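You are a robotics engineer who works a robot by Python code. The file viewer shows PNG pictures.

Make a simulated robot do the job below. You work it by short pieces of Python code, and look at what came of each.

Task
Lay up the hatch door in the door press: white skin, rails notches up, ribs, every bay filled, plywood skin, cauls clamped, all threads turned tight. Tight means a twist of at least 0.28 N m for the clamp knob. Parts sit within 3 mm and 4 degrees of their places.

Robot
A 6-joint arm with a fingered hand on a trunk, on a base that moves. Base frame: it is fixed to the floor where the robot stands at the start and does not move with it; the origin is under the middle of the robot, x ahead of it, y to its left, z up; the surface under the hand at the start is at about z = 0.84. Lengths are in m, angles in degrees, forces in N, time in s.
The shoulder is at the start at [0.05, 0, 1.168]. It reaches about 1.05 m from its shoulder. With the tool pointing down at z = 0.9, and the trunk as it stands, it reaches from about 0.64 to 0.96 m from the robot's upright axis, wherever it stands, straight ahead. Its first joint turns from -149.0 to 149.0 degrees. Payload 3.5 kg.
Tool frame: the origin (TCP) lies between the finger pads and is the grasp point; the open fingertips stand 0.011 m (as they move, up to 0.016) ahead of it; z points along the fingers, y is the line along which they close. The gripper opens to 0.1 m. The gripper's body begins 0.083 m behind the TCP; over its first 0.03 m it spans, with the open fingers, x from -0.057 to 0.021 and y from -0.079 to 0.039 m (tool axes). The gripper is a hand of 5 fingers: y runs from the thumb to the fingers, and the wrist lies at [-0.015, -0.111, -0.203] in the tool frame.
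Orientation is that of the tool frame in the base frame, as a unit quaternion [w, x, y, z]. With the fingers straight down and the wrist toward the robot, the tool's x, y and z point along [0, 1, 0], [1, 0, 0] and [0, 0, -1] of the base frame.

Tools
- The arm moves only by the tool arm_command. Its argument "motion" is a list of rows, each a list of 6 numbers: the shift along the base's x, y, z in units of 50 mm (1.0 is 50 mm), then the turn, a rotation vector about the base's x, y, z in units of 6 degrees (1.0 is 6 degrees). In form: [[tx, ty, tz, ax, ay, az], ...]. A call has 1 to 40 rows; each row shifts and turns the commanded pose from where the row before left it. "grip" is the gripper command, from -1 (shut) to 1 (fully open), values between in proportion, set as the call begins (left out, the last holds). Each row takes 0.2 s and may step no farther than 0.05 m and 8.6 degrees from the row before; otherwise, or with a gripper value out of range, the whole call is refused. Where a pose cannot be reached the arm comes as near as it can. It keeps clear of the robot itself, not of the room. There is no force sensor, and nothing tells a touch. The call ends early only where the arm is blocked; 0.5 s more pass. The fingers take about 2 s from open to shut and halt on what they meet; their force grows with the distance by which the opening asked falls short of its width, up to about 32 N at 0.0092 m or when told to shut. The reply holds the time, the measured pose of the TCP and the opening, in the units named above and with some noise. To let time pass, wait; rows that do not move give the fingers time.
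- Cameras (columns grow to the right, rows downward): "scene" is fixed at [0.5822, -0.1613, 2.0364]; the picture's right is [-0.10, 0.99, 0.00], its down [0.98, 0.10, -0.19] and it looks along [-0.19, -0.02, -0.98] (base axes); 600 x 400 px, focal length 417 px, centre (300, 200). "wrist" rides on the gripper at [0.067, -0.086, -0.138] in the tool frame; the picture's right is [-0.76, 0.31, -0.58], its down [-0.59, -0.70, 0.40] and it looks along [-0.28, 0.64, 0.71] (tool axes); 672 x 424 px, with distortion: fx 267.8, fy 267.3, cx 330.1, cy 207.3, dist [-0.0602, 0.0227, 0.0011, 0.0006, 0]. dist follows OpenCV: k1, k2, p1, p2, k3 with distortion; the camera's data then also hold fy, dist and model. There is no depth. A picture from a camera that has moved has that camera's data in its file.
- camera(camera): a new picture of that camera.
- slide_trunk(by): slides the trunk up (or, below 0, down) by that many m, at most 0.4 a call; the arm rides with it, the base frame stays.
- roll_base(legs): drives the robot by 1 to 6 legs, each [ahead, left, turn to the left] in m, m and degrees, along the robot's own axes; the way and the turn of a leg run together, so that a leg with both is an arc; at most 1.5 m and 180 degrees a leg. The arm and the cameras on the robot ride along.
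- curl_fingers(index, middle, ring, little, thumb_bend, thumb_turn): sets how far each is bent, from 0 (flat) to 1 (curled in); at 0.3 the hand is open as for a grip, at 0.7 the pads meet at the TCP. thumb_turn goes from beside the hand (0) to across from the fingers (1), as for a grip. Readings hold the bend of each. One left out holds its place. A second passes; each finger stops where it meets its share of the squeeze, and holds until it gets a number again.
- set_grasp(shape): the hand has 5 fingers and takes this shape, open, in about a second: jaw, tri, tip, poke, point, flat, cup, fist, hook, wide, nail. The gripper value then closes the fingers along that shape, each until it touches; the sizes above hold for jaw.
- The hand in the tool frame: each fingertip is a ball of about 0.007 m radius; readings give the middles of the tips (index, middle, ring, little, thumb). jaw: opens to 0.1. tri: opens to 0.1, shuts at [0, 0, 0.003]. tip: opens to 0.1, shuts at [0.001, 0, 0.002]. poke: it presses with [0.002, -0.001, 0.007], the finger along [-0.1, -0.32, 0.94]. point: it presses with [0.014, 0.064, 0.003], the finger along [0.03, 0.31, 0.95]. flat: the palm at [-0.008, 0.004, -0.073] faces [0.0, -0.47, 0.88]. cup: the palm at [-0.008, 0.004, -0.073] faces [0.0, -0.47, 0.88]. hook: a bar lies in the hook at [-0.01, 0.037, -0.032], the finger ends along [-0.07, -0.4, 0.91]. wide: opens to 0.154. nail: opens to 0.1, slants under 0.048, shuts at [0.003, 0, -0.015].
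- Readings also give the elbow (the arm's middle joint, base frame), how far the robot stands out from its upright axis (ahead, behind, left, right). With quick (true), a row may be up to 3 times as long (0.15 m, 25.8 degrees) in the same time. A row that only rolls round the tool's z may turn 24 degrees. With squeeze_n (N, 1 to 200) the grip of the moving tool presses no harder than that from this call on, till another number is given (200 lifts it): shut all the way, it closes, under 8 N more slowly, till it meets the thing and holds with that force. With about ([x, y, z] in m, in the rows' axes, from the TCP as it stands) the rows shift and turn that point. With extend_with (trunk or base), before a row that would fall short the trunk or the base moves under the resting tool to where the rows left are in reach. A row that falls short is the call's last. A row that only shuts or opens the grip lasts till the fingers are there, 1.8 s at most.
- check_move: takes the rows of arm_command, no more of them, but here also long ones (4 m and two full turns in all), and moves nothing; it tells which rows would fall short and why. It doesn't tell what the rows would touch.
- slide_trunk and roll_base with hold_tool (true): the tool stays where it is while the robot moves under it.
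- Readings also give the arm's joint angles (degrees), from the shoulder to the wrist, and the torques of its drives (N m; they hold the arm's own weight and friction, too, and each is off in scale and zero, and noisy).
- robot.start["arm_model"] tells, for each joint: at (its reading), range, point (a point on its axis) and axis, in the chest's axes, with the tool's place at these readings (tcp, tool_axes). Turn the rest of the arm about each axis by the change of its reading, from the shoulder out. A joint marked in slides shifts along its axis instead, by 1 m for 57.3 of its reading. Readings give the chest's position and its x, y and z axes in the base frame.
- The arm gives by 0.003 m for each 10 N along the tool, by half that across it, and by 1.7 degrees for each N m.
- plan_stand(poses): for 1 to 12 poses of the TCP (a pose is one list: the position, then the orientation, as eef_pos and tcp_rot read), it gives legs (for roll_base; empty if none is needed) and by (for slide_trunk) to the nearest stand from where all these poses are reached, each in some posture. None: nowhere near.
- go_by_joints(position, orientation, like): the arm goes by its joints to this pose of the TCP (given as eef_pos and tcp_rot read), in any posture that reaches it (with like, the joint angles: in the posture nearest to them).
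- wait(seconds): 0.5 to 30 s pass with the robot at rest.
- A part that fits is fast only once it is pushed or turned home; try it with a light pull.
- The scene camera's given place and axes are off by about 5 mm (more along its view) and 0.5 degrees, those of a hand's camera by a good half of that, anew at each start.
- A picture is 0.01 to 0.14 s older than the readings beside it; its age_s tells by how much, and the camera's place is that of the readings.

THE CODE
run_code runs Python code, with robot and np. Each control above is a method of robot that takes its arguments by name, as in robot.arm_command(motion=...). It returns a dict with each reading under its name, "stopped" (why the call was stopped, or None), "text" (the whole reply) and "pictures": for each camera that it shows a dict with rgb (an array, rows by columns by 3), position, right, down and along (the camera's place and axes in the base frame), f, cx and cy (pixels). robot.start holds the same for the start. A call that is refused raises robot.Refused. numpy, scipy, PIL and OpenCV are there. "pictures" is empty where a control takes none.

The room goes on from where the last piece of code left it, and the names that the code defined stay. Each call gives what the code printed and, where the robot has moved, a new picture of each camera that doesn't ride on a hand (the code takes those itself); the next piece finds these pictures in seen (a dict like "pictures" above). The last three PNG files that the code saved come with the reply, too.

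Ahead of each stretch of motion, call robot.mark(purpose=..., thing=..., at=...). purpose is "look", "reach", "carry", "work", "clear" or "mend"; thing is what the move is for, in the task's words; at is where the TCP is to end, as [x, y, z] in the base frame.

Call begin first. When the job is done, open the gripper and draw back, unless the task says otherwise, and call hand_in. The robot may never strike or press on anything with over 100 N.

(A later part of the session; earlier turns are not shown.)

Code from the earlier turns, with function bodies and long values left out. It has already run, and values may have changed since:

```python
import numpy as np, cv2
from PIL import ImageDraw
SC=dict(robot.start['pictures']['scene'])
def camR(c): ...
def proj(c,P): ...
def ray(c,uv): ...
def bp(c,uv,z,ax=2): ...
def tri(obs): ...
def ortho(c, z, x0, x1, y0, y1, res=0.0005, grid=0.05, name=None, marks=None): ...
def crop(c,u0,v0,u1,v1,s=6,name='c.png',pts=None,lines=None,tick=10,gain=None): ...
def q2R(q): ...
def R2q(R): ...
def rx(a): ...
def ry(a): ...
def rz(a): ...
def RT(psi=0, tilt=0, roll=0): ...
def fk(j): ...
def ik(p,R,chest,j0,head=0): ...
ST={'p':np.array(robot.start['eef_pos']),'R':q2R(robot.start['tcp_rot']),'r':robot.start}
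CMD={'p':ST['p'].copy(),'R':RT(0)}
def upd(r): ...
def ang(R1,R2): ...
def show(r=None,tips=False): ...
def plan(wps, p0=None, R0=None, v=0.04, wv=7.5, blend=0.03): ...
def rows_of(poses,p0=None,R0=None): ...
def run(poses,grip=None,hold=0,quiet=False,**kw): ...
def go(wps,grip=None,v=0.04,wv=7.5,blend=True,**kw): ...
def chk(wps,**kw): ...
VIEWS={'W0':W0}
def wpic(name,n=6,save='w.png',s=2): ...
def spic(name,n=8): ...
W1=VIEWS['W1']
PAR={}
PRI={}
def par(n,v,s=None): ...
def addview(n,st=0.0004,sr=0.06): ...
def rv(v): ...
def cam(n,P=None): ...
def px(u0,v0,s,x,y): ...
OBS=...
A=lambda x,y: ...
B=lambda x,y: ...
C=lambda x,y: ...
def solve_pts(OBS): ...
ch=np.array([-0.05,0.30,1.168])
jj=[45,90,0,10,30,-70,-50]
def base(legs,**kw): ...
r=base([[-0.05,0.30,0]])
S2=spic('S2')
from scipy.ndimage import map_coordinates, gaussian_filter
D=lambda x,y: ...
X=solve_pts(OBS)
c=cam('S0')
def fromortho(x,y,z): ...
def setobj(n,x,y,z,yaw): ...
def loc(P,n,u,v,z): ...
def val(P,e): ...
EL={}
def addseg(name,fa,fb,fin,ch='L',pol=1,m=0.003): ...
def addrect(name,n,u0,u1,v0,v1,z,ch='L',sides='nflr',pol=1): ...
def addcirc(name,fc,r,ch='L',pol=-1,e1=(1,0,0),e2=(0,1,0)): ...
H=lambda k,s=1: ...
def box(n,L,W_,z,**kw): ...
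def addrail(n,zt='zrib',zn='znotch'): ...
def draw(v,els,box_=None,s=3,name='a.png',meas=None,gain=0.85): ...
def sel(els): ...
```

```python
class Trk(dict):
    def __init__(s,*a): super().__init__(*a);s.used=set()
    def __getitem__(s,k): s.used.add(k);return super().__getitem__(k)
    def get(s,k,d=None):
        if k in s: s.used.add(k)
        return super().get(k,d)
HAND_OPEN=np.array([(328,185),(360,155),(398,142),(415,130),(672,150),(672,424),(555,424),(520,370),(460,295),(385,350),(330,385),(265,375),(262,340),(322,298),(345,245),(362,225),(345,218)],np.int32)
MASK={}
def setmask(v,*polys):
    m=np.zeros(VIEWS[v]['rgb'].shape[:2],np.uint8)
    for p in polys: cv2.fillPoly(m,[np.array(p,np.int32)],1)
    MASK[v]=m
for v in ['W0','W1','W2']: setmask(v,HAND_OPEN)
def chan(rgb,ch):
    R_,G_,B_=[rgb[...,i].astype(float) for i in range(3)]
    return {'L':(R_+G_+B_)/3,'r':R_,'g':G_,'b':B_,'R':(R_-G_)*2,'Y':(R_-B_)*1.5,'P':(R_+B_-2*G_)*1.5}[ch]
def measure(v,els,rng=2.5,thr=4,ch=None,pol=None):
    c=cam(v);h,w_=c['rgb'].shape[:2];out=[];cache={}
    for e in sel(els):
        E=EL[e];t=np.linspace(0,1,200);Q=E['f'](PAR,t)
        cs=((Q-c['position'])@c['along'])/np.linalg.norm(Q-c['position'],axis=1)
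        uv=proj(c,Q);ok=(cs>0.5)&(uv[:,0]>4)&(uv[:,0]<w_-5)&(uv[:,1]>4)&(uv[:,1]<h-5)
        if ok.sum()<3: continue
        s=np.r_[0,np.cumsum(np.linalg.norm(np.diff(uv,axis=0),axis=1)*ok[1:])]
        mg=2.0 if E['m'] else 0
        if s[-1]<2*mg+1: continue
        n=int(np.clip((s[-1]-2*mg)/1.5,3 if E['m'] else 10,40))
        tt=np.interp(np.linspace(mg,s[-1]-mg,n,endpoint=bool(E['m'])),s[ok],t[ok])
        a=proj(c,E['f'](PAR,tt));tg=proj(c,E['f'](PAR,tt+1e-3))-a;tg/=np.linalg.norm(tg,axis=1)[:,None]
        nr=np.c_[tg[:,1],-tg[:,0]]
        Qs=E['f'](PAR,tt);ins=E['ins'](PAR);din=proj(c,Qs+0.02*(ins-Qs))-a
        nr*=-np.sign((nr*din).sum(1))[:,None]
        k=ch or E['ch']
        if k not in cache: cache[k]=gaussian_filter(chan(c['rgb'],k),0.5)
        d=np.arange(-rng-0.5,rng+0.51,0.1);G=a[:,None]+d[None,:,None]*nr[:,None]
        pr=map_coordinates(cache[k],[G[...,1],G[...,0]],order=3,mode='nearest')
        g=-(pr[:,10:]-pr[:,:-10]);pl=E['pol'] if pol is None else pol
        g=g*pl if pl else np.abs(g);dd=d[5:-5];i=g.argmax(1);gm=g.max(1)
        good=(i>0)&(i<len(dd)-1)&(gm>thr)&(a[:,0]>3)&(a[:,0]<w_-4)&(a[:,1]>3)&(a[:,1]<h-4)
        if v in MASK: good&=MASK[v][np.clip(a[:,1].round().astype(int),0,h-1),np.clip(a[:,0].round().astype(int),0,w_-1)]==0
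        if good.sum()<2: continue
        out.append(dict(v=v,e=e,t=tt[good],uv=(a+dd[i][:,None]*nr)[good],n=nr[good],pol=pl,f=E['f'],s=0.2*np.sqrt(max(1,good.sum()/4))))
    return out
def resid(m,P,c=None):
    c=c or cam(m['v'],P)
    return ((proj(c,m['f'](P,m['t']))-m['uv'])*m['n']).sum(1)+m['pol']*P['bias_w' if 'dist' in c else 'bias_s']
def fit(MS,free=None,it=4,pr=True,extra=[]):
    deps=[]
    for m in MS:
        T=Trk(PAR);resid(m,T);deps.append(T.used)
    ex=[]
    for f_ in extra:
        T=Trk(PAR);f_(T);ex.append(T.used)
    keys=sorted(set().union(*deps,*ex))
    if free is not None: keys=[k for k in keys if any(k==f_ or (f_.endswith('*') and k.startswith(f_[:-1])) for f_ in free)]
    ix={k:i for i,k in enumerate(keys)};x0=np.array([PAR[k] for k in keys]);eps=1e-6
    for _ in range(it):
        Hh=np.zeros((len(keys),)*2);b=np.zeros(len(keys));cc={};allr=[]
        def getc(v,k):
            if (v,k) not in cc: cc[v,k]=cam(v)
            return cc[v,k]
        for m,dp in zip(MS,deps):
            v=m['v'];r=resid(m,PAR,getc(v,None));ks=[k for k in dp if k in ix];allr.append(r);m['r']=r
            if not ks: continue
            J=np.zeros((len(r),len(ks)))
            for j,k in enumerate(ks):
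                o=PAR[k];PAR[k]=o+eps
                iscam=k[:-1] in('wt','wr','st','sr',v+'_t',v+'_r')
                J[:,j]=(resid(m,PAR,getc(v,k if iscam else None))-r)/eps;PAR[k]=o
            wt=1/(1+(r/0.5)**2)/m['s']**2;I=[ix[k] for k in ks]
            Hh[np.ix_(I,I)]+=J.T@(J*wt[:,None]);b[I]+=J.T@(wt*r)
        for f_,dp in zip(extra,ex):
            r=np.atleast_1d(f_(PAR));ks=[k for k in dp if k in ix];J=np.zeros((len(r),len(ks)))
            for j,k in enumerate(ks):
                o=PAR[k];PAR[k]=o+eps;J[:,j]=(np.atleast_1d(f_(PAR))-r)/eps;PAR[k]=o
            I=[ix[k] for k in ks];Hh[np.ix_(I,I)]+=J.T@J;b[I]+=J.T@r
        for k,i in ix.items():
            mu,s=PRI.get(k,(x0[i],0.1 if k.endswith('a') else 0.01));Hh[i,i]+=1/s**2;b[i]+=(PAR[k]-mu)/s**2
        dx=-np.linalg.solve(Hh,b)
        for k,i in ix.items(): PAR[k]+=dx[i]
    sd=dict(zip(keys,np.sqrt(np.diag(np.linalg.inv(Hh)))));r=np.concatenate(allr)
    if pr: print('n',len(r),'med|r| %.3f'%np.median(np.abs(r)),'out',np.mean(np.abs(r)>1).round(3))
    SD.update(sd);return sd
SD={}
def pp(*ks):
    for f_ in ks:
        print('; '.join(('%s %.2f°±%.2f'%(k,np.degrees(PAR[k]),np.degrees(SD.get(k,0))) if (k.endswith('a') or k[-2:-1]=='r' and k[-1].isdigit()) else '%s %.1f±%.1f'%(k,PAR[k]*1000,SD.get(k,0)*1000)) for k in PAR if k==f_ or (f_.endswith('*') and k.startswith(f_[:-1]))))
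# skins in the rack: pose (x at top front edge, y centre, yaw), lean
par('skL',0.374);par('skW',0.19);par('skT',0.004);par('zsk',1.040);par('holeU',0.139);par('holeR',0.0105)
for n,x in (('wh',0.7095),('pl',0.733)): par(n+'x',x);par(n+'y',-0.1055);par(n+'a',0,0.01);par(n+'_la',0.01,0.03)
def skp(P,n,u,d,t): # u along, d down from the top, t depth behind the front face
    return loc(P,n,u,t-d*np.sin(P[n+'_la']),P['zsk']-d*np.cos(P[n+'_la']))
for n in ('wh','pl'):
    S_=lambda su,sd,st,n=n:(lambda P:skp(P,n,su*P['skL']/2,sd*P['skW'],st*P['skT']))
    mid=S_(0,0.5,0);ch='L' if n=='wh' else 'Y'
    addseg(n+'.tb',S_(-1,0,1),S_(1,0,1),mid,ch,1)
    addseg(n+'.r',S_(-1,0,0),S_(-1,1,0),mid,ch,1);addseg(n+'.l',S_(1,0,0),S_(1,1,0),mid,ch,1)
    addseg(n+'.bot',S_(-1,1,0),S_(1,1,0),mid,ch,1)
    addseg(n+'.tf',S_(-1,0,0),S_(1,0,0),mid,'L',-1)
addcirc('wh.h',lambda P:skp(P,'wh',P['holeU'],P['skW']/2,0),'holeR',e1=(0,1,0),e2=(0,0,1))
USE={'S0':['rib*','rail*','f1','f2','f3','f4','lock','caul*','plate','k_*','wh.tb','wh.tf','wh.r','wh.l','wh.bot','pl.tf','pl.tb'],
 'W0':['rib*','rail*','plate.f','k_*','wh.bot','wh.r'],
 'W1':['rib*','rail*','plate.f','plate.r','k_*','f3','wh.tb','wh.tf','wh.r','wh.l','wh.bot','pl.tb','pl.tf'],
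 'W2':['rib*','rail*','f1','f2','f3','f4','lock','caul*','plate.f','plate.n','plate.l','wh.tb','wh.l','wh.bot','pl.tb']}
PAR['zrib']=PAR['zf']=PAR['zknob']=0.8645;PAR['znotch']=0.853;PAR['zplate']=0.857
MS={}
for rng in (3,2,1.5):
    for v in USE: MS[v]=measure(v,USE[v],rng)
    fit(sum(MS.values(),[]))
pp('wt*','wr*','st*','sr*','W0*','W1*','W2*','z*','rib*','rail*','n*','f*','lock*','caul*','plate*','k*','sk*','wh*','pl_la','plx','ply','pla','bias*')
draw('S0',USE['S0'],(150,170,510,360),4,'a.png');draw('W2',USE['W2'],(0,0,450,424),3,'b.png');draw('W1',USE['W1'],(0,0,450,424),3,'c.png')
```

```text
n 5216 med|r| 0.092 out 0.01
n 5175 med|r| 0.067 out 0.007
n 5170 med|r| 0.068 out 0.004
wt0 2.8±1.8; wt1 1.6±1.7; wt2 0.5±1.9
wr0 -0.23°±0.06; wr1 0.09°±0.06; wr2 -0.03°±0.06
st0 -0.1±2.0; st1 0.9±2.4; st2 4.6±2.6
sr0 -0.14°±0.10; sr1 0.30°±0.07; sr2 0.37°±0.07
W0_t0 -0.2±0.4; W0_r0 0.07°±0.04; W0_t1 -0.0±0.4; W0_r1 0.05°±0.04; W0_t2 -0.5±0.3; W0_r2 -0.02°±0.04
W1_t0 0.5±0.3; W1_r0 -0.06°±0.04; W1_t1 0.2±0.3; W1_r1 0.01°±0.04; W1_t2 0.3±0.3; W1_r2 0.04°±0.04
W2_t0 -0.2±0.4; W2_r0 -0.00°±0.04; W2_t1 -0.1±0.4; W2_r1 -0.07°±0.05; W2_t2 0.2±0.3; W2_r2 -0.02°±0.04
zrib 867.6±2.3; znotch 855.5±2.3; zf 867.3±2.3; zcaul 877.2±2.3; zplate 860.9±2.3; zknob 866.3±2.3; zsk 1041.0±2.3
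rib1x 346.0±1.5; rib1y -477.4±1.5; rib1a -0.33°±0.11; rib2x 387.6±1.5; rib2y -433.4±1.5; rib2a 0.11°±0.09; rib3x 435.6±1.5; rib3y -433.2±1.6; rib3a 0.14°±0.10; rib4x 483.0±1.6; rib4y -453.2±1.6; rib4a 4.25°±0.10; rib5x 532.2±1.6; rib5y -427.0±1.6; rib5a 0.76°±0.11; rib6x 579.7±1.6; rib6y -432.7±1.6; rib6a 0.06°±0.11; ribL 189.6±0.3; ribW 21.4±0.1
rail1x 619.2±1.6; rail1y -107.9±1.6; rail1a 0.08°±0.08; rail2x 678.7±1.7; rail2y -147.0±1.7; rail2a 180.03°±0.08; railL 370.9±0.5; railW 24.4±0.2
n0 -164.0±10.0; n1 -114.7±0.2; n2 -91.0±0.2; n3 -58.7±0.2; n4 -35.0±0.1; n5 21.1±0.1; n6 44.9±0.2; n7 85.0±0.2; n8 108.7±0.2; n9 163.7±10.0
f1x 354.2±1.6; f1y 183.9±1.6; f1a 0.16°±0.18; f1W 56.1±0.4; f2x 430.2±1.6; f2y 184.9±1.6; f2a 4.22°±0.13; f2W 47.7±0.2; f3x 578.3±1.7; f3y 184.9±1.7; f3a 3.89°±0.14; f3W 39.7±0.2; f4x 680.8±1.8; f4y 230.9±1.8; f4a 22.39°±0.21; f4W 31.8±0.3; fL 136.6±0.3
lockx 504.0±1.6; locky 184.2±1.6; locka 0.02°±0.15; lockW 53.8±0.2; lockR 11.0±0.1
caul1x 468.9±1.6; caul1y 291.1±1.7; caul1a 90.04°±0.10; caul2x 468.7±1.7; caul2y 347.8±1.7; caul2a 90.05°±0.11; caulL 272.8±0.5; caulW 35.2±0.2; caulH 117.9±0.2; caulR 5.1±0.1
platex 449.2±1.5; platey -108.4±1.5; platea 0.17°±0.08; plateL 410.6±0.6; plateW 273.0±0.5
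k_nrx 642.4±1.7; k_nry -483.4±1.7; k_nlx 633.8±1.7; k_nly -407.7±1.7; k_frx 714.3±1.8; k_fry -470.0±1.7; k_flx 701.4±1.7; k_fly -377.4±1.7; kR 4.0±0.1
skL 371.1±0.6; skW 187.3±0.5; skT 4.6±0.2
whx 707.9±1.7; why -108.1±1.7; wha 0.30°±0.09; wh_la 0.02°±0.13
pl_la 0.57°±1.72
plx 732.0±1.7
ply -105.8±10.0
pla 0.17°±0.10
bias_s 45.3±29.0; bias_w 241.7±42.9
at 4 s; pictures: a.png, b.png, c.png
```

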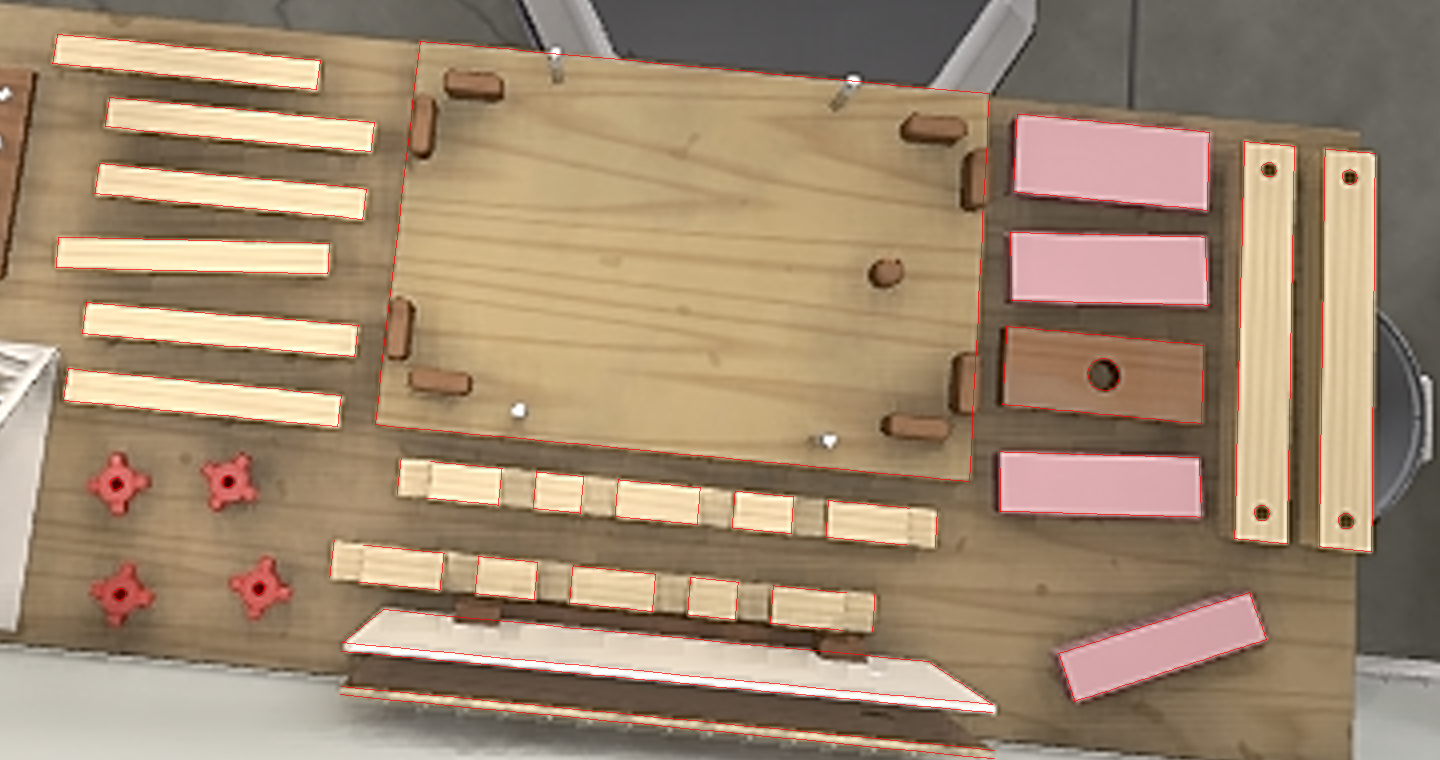

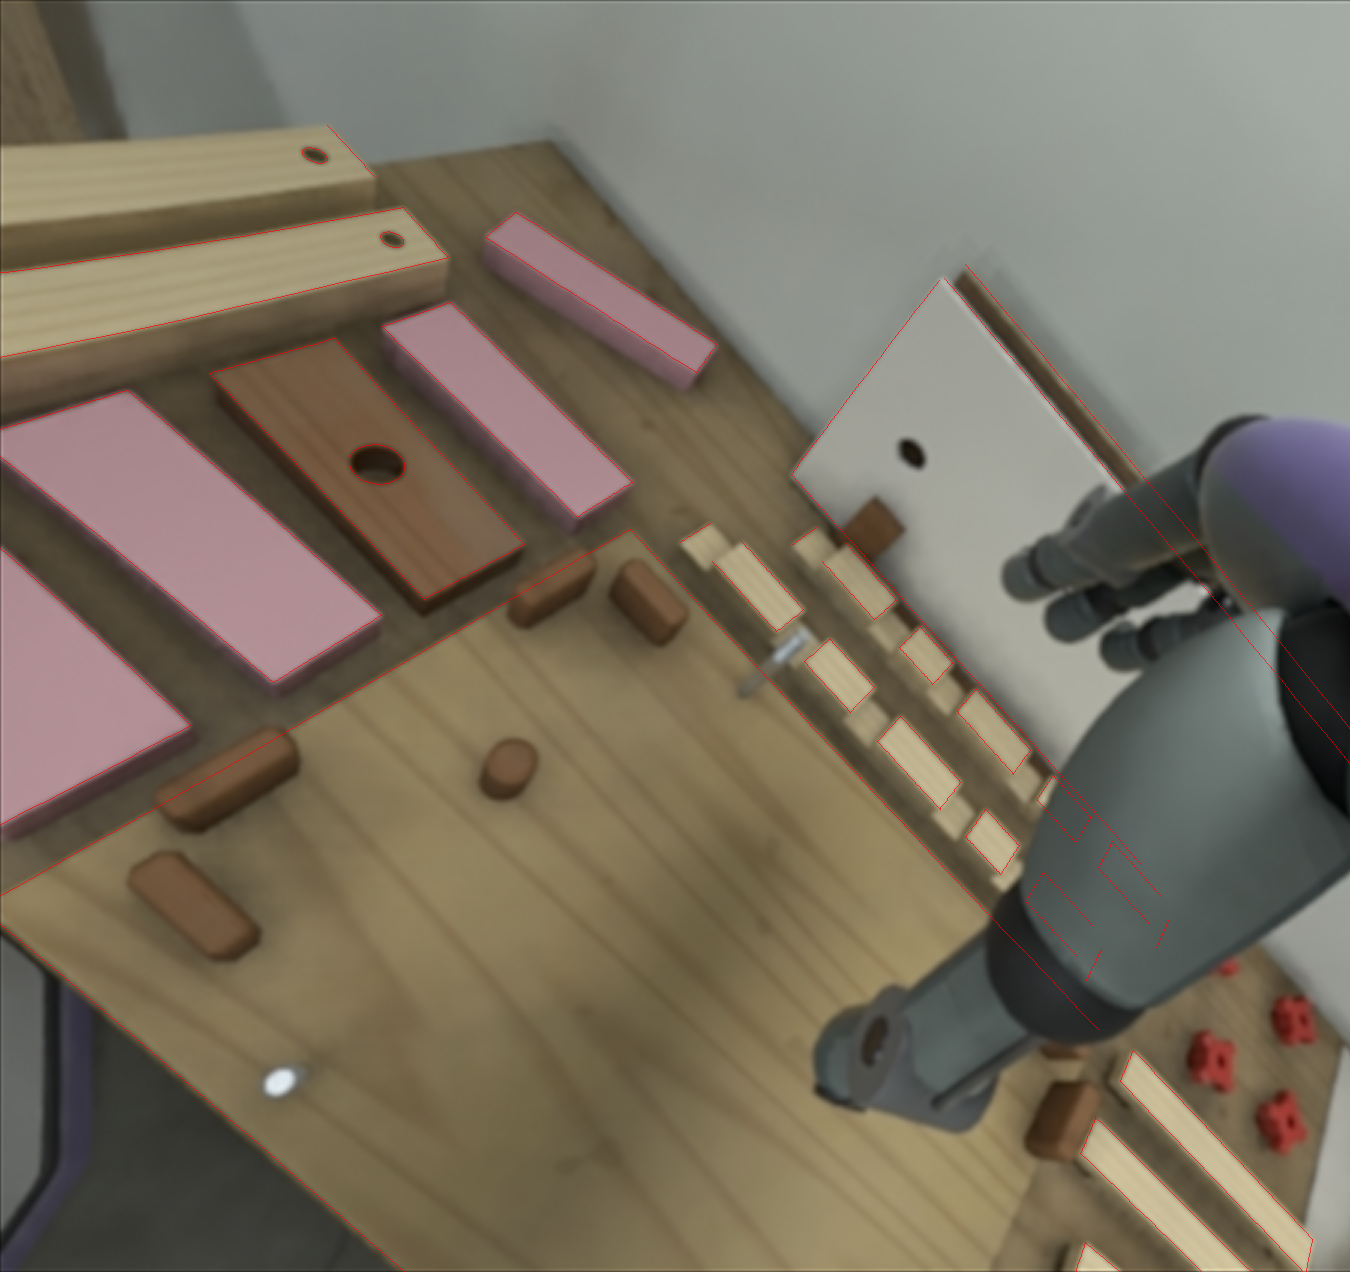

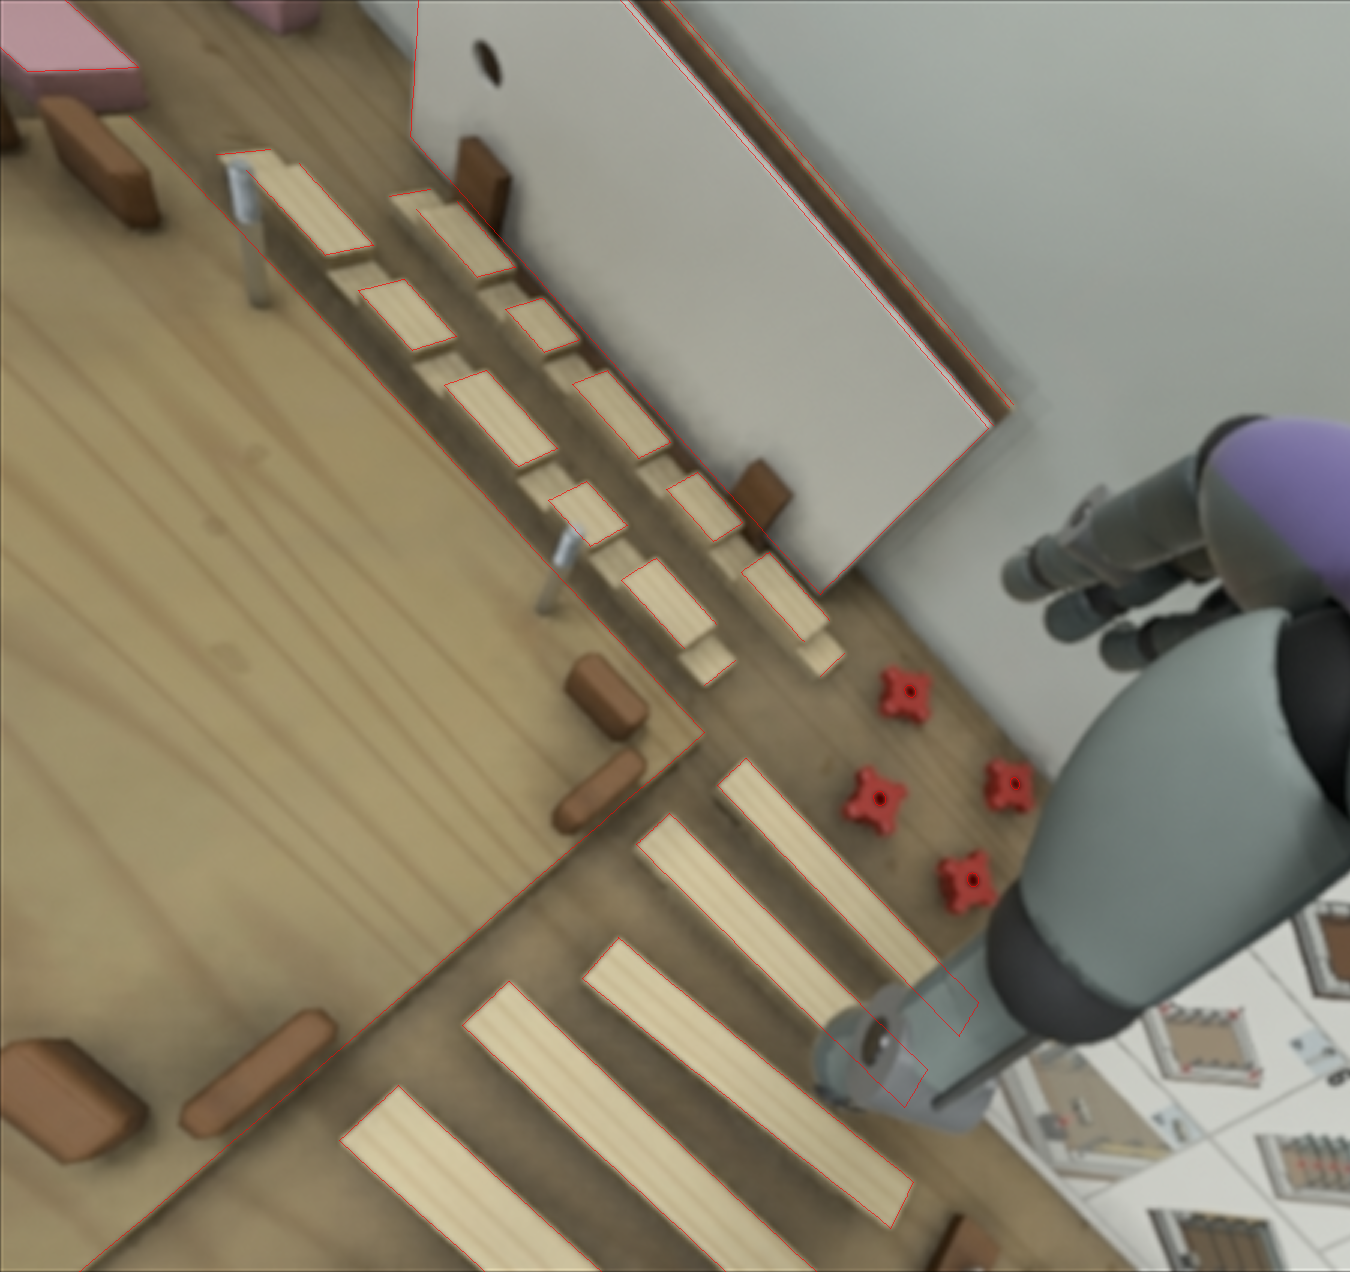

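```python
par('zb',0.8436);par('wallx',0.751);par('wally',-0.1,1e-4);par('walla',0,0.005)
addseg('wall',lambda P:loc(P,'wall',-0.45,0,P['zb']),lambda P:loc(P,'wall',0.45,0,P['zb']),lambda P:loc(P,'wall',0,-0.1,P['zb']),'Y',1)
EL['wallR']=dict(EL['wall']);addseg('wallR',lambda P:loc(P,'wall',-0.42,0,P['zb']),lambda P:loc(P,'wall',-0.22,0,P['zb']),lambda P:loc(P,'wall',-0.3,-0.1,P['zb']),'Y',1)
addseg('wallL',lambda P:loc(P,'wall',0.23,0,P['zb']),lambda P:loc(P,'wall',0.45,0,P['zb']),lambda P:loc(P,'wall',0.3,-0.1,P['zb']),'Y',1)
mw=measure('S0',['wallR','wallL'],3)+measure('W0',['wallR'],3)+measure('W1',['wallR','wallL'],3)+measure('W2',['wallL'],3)
fit(mw,['wallx','walla','zb']);pp('wallx','walla','zb')
c=cam('W2');tips=np.array(W1['rd']['fingertips']);T=VIEWS['W2']['tp']+tips@VIEWS['W2']['tR'].T
def ballring(c,p,r):
    d=p-c['position'];d/=np.linalg.norm(d);a=np.cross(d,[0,0,1]);a/=np.linalg.norm(a);b=np.cross(d,a);t=np.linspace(0,2*np.pi,25)
    return p+r*(np.outer(np.cos(t),a)+np.outer(np.sin(t),b))
crop(c,250,130,450,390,s=5,name='a.png',lines=[ballring(c,p,0.007) for p in T],gain=0.7)
crop(c,30,160,280,380,s=6,name='b.png',gain=0.7)
crop(cam('S0'),340,180,410,290,s=12,name='c.png',gain=0.8,tick=5)
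```

```text
n 202 med|r| 0.080 out 0.035
wallx 754.6±0.2
walla 0.15°±0.02
zb 841.7±0.3
at 4 s; pictures: a.png, b.png, c.png
```

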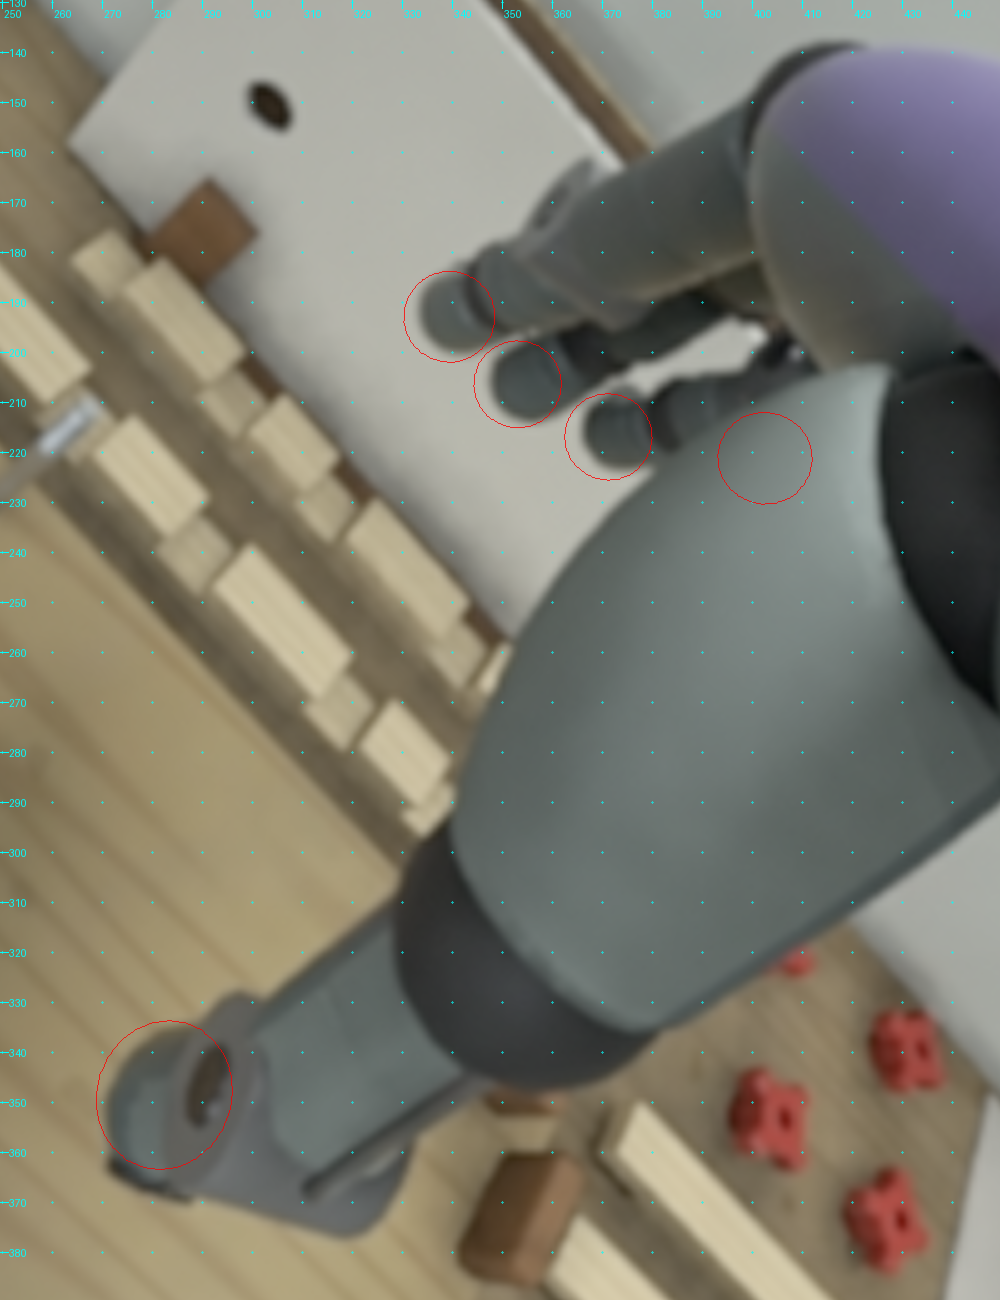

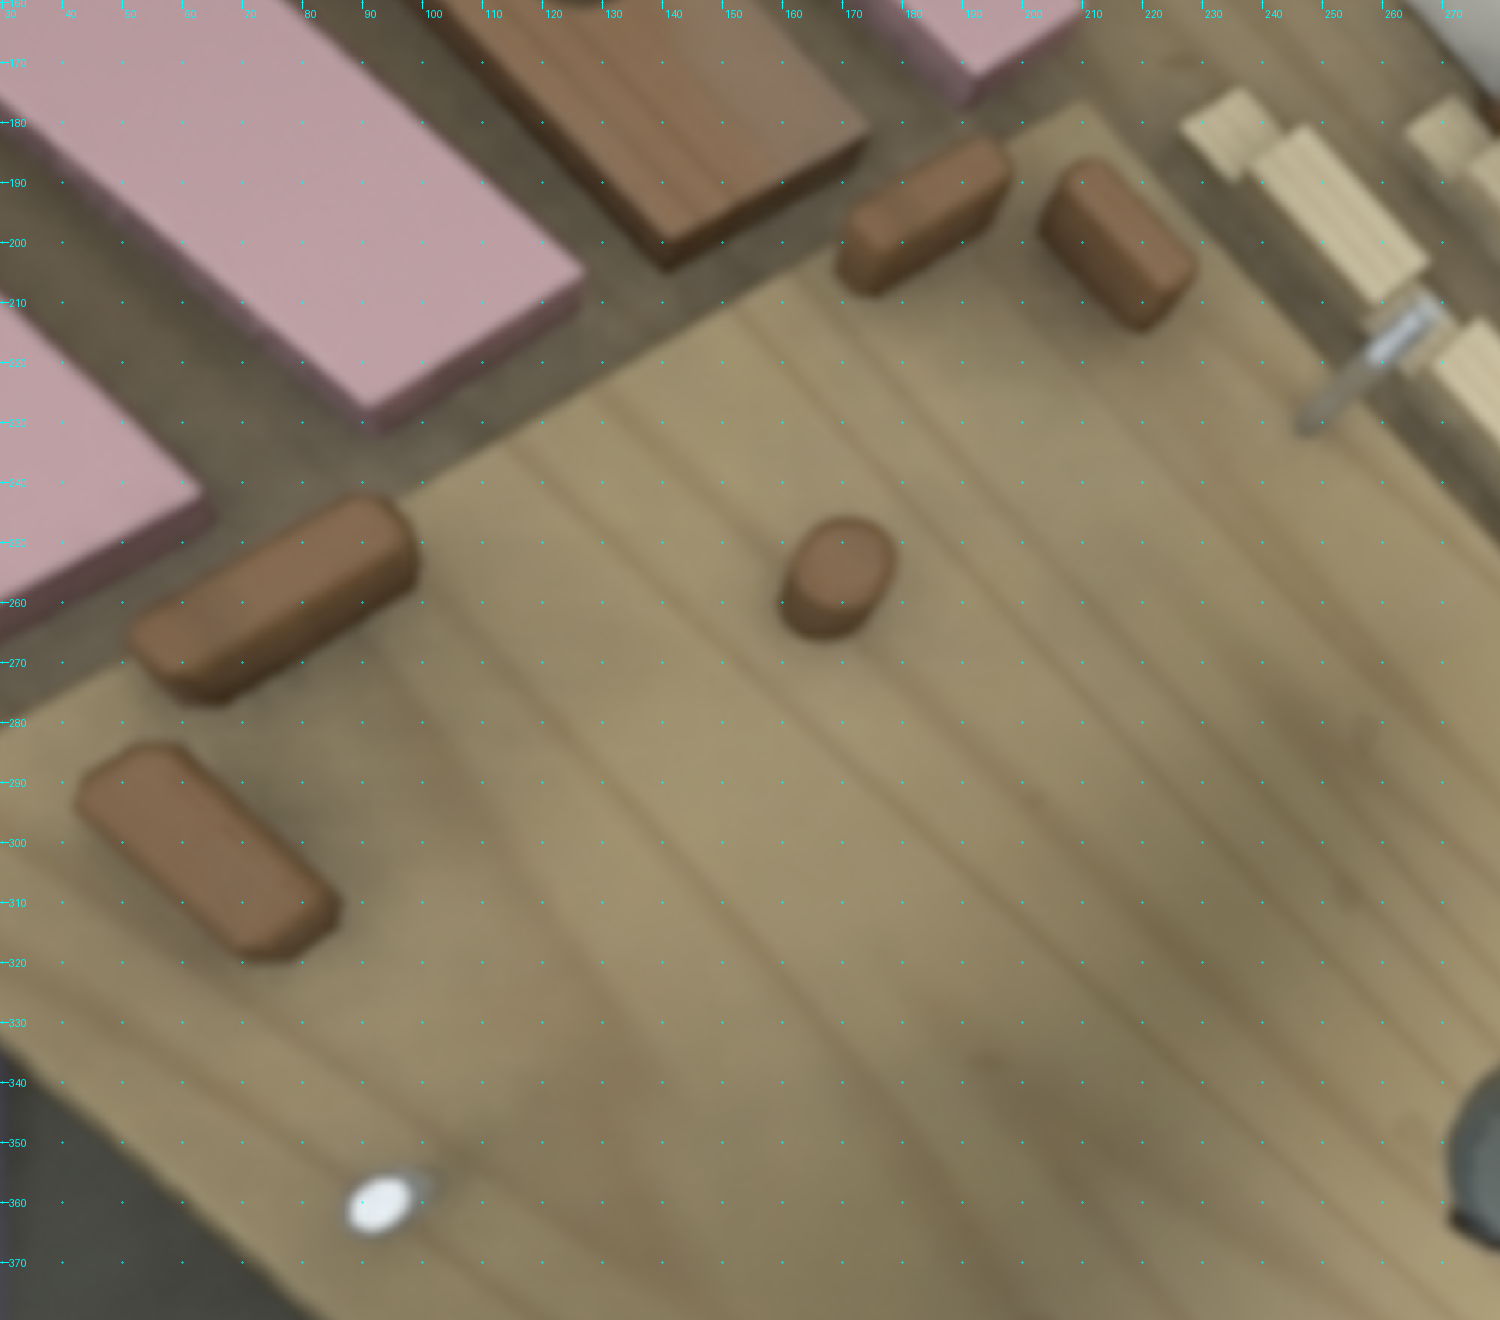

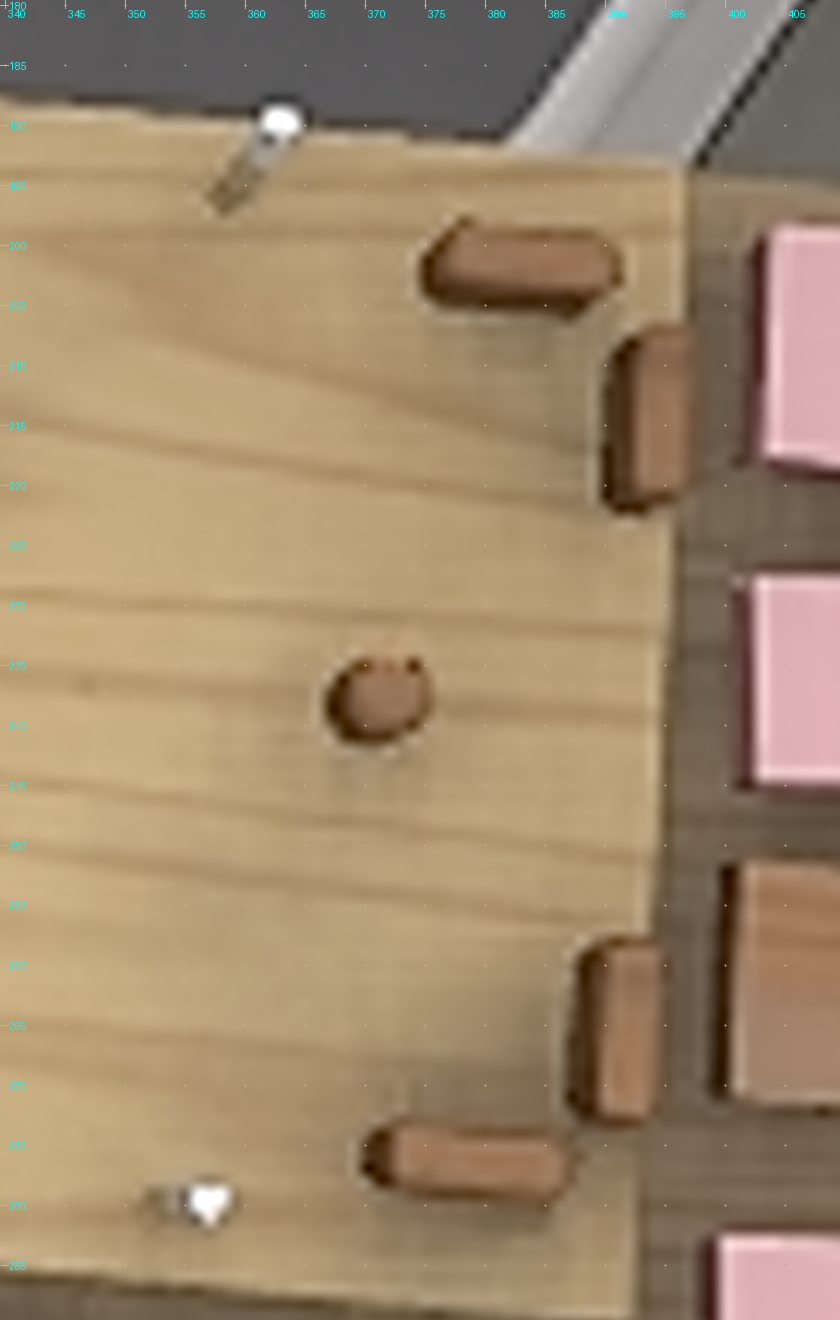

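```python
from scipy.spatial import ConvexHull
HL={}
def hull2(c,Q):
    uv=proj(c,Q);h=ConvexHull(uv);return uv[h.vertices],h.equations
_res0=resid
def resid(m,P,c=None):
    if 'hf' not in m: return _res0(m,P,c)
    c=c or cam(m['v'],P);_,eq=hull2(c,m['hf'](P))
    return -(m['uv']@eq[:,:2].T+eq[:,2]).max(1)+m['pol']*P['bias_w' if 'dist' in c else 'bias_s']
def hmeasure(v,names,rng=2.5,thr=4,keep=None):
    c=cam(v);h,w_=c['rgb'].shape[:2];out=[]
    for e in names:
        E=HL[e];Q=E['f'](PAR)
        if (((Q-c['position'])@c['along'])/np.linalg.norm(Q-c['position'],axis=1)).min()<0.5: continue
        V,eq=hull2(c,Q);V=np.r_[V,V[:1]];s=np.r_[0,np.cumsum(np.linalg.norm(np.diff(V,axis=0),axis=1))]
        n=int(np.clip(s[-1]/1.5,12,70));ss=np.linspace(0,s[-1],n,endpoint=False)
        a=np.c_[np.interp(ss,s,V[:,0]),np.interp(ss,s,V[:,1])];nr=eq[(a@eq[:,:2].T+eq[:,2]).argmax(1),:2]
        im=gaussian_filter(chan(c['rgb'],E['ch']),0.5)
        d=np.arange(-rng-0.5,rng+0.51,0.1);G=a[:,None]+d[None,:,None]*nr[:,None]
        pr=map_coordinates(im,[G[...,1],G[...,0]],order=3,mode='nearest');g=-(pr[:,10:]-pr[:,:-10])
        g=g*E['pol'] if E['pol'] else np.abs(g);dd=d[5:-5];i=g.argmax(1)
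        good=(i>0)&(i<len(dd)-1)&(g.max(1)>thr)&(a[:,0]>3)&(a[:,0]<w_-4)&(a[:,1]>3)&(a[:,1]<h-4)
        if v in MASK: good&=MASK[v][np.clip(a[:,1].round().astype(int),0,h-1),np.clip(a[:,0].round().astype(int),0,w_-1)]==0
        if keep: good&=keep(a,nr)
        if good.sum()<3: continue
        out.append(dict(v=v,e=e,hf=E['f'],uv=(a+dd[i][:,None]*nr)[good],pol=E['pol'] if E['ch'] in 'Lrgb' else 0,s=0.25*np.sqrt(max(1,good.sum()/8))))
    return out
SPH=np.array([[np.cos(b)*np.cos(a),np.cos(b)*np.sin(a),np.sin(b)] for b in np.radians([0,22.5,45,67.5]) for a in np.radians([0,22.5,45,67.5,90])]+[[0,0,1]])
def rbox(P,n,u,v,hu,hv,z0,z1,r):
    o=[]
    for su in(-1,1):
        for sv in(-1,1):
            for sz,z in((-1,z0+r),(1,z1-r)):
                o.append(loc(P,n,u+su*(hu-r+r*SPH[:,0]),v+sv*(hv-r+r*SPH[:,1]),z+sz*r*SPH[:,2]))
    return np.concatenate(o)
TH=np.linspace(0,2*np.pi,24,endpoint=False)
def cyl(p,r,z0,z1): return np.concatenate([np.c_[p[0]+r*np.cos(TH),p[1]+r*np.sin(TH),np.full(24,z)] for z in(z0,z1)])
par('prx',0.449);par('pry',-0.1084);par('pra',0.002)
for k,v_ in dict(gLu=0.167,gLv=0.097,gSu=0.187,gSv=0.073,gh=0.02,gt=0.012,gz=0.892,gr=0.004,pegU=0.136,pegV=0,pegR=0.009,pegz=0.885,studU=0.1,studV=0.118,studR=0.004,studz=0.945).items(): par(k,v_)
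for su in(-1,1):
    for sv in(-1,1):
        t='nf'[sv>0]+'rl'[su>0]
        HL['gL'+t]=dict(f=lambda P,su=su,sv=sv:rbox(P,'pr',su*P['gLu'],sv*(P['gLv']+P['gt']/2),P['gh'],P['gt']/2,P['zplate'],P['gz'],P['gr']),ch='g',pol=-1)
        HL['gS'+t]=dict(f=lambda P,su=su,sv=sv:rbox(P,'pr',su*(P['gSu']+P['gt']/2),sv*P['gSv'],P['gt']/2,P['gh'],P['zplate'],P['gz'],P['gr']),ch='g',pol=-1)
        HL['stud'+t]=dict(f=lambda P,su=su,sv=sv:cyl(loc(P,'pr',su*P['studU'],sv*P['studV'],0),P['studR'],P['zplate'],P['studz']),ch='Y',pol=-1)
HL['peg']=dict(f=lambda P:cyl(loc(P,'pr',P['pegU'],P['pegV'],0),P['pegR'],P['zplate'],P['pegz']),ch='g',pol=-1)
HUSE={'S0':['gLnr','gLnl','gLfr','gLfl','gSnr','gSfr','gSnl','gSfl','peg','studnr','studnl','studfr','studfl'],'W0':['gLfr','gSfr','studfr'],'W1':['gLnr','gSnr','gLfr','gSfr','gLfl','studfr','studfl'],'W2':['gLnl','gSnl','gLfl','gSfl','peg','studnl','studfl']}
HS={}
for rng in (4,3,2,1.5):
    for v in HUSE: HS[v]=hmeasure(v,HUSE[v],rng)
    fit(sum(HS.values(),[]),['pr*','g*','peg*','stud*'],it=3)
pp('pr*','g*','peg*','stud*')
def hlines(c,names):
    o=[]
    for e in names:
        Q=HL[e]['f'](PAR);uv=proj(c,Q);i=ConvexHull(uv).vertices;o.append(Q[np.r_[i,i[0]]])
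    return o
c=cam('W2');crop(c,30,160,280,380,s=5,name='a.png',gain=0.7,lines=hlines(c,HUSE['W2']),tick=0)
c=cam('W1');crop(c,0,20,240,400,s=4,name='b.png',gain=0.7,lines=hlines(c,HUSE['W1']),tick=0)
c=cam('S0');crop(c,240,175,405,295,s=9,name='c.png',gain=0.8,lines=hlines(c,HUSE['S0']),tick=0)
```

```text
n 936 med|r| 0.487 out 0.314
n 1054 med|r| 0.237 out 0.152
n 978 med|r| 0.213 out 0.048
n 979 med|r| 0.205 out 0.028
prx 449.3±0.0; pry -108.4±0.1; pra 0.03°±0.01
gLu 162.0±0.1; gLv 95.0±0.1; gSu 186.1±0.1; gSv 70.9±0.1; gh 21.5±0.1; gt 16.2±0.1; gz 899.9±0.3; gr 7.0±0.2
pegU 136.3±0.2; pegV 0.5±0.2; pegR 10.3±0.2; pegz 894.2±1.3
studU 96.0±0.1; studV 118.4±0.1; studR 3.9±0.1; studz 943.6±0.5
at 4 s; pictures: a.png, b.png, c.png
```

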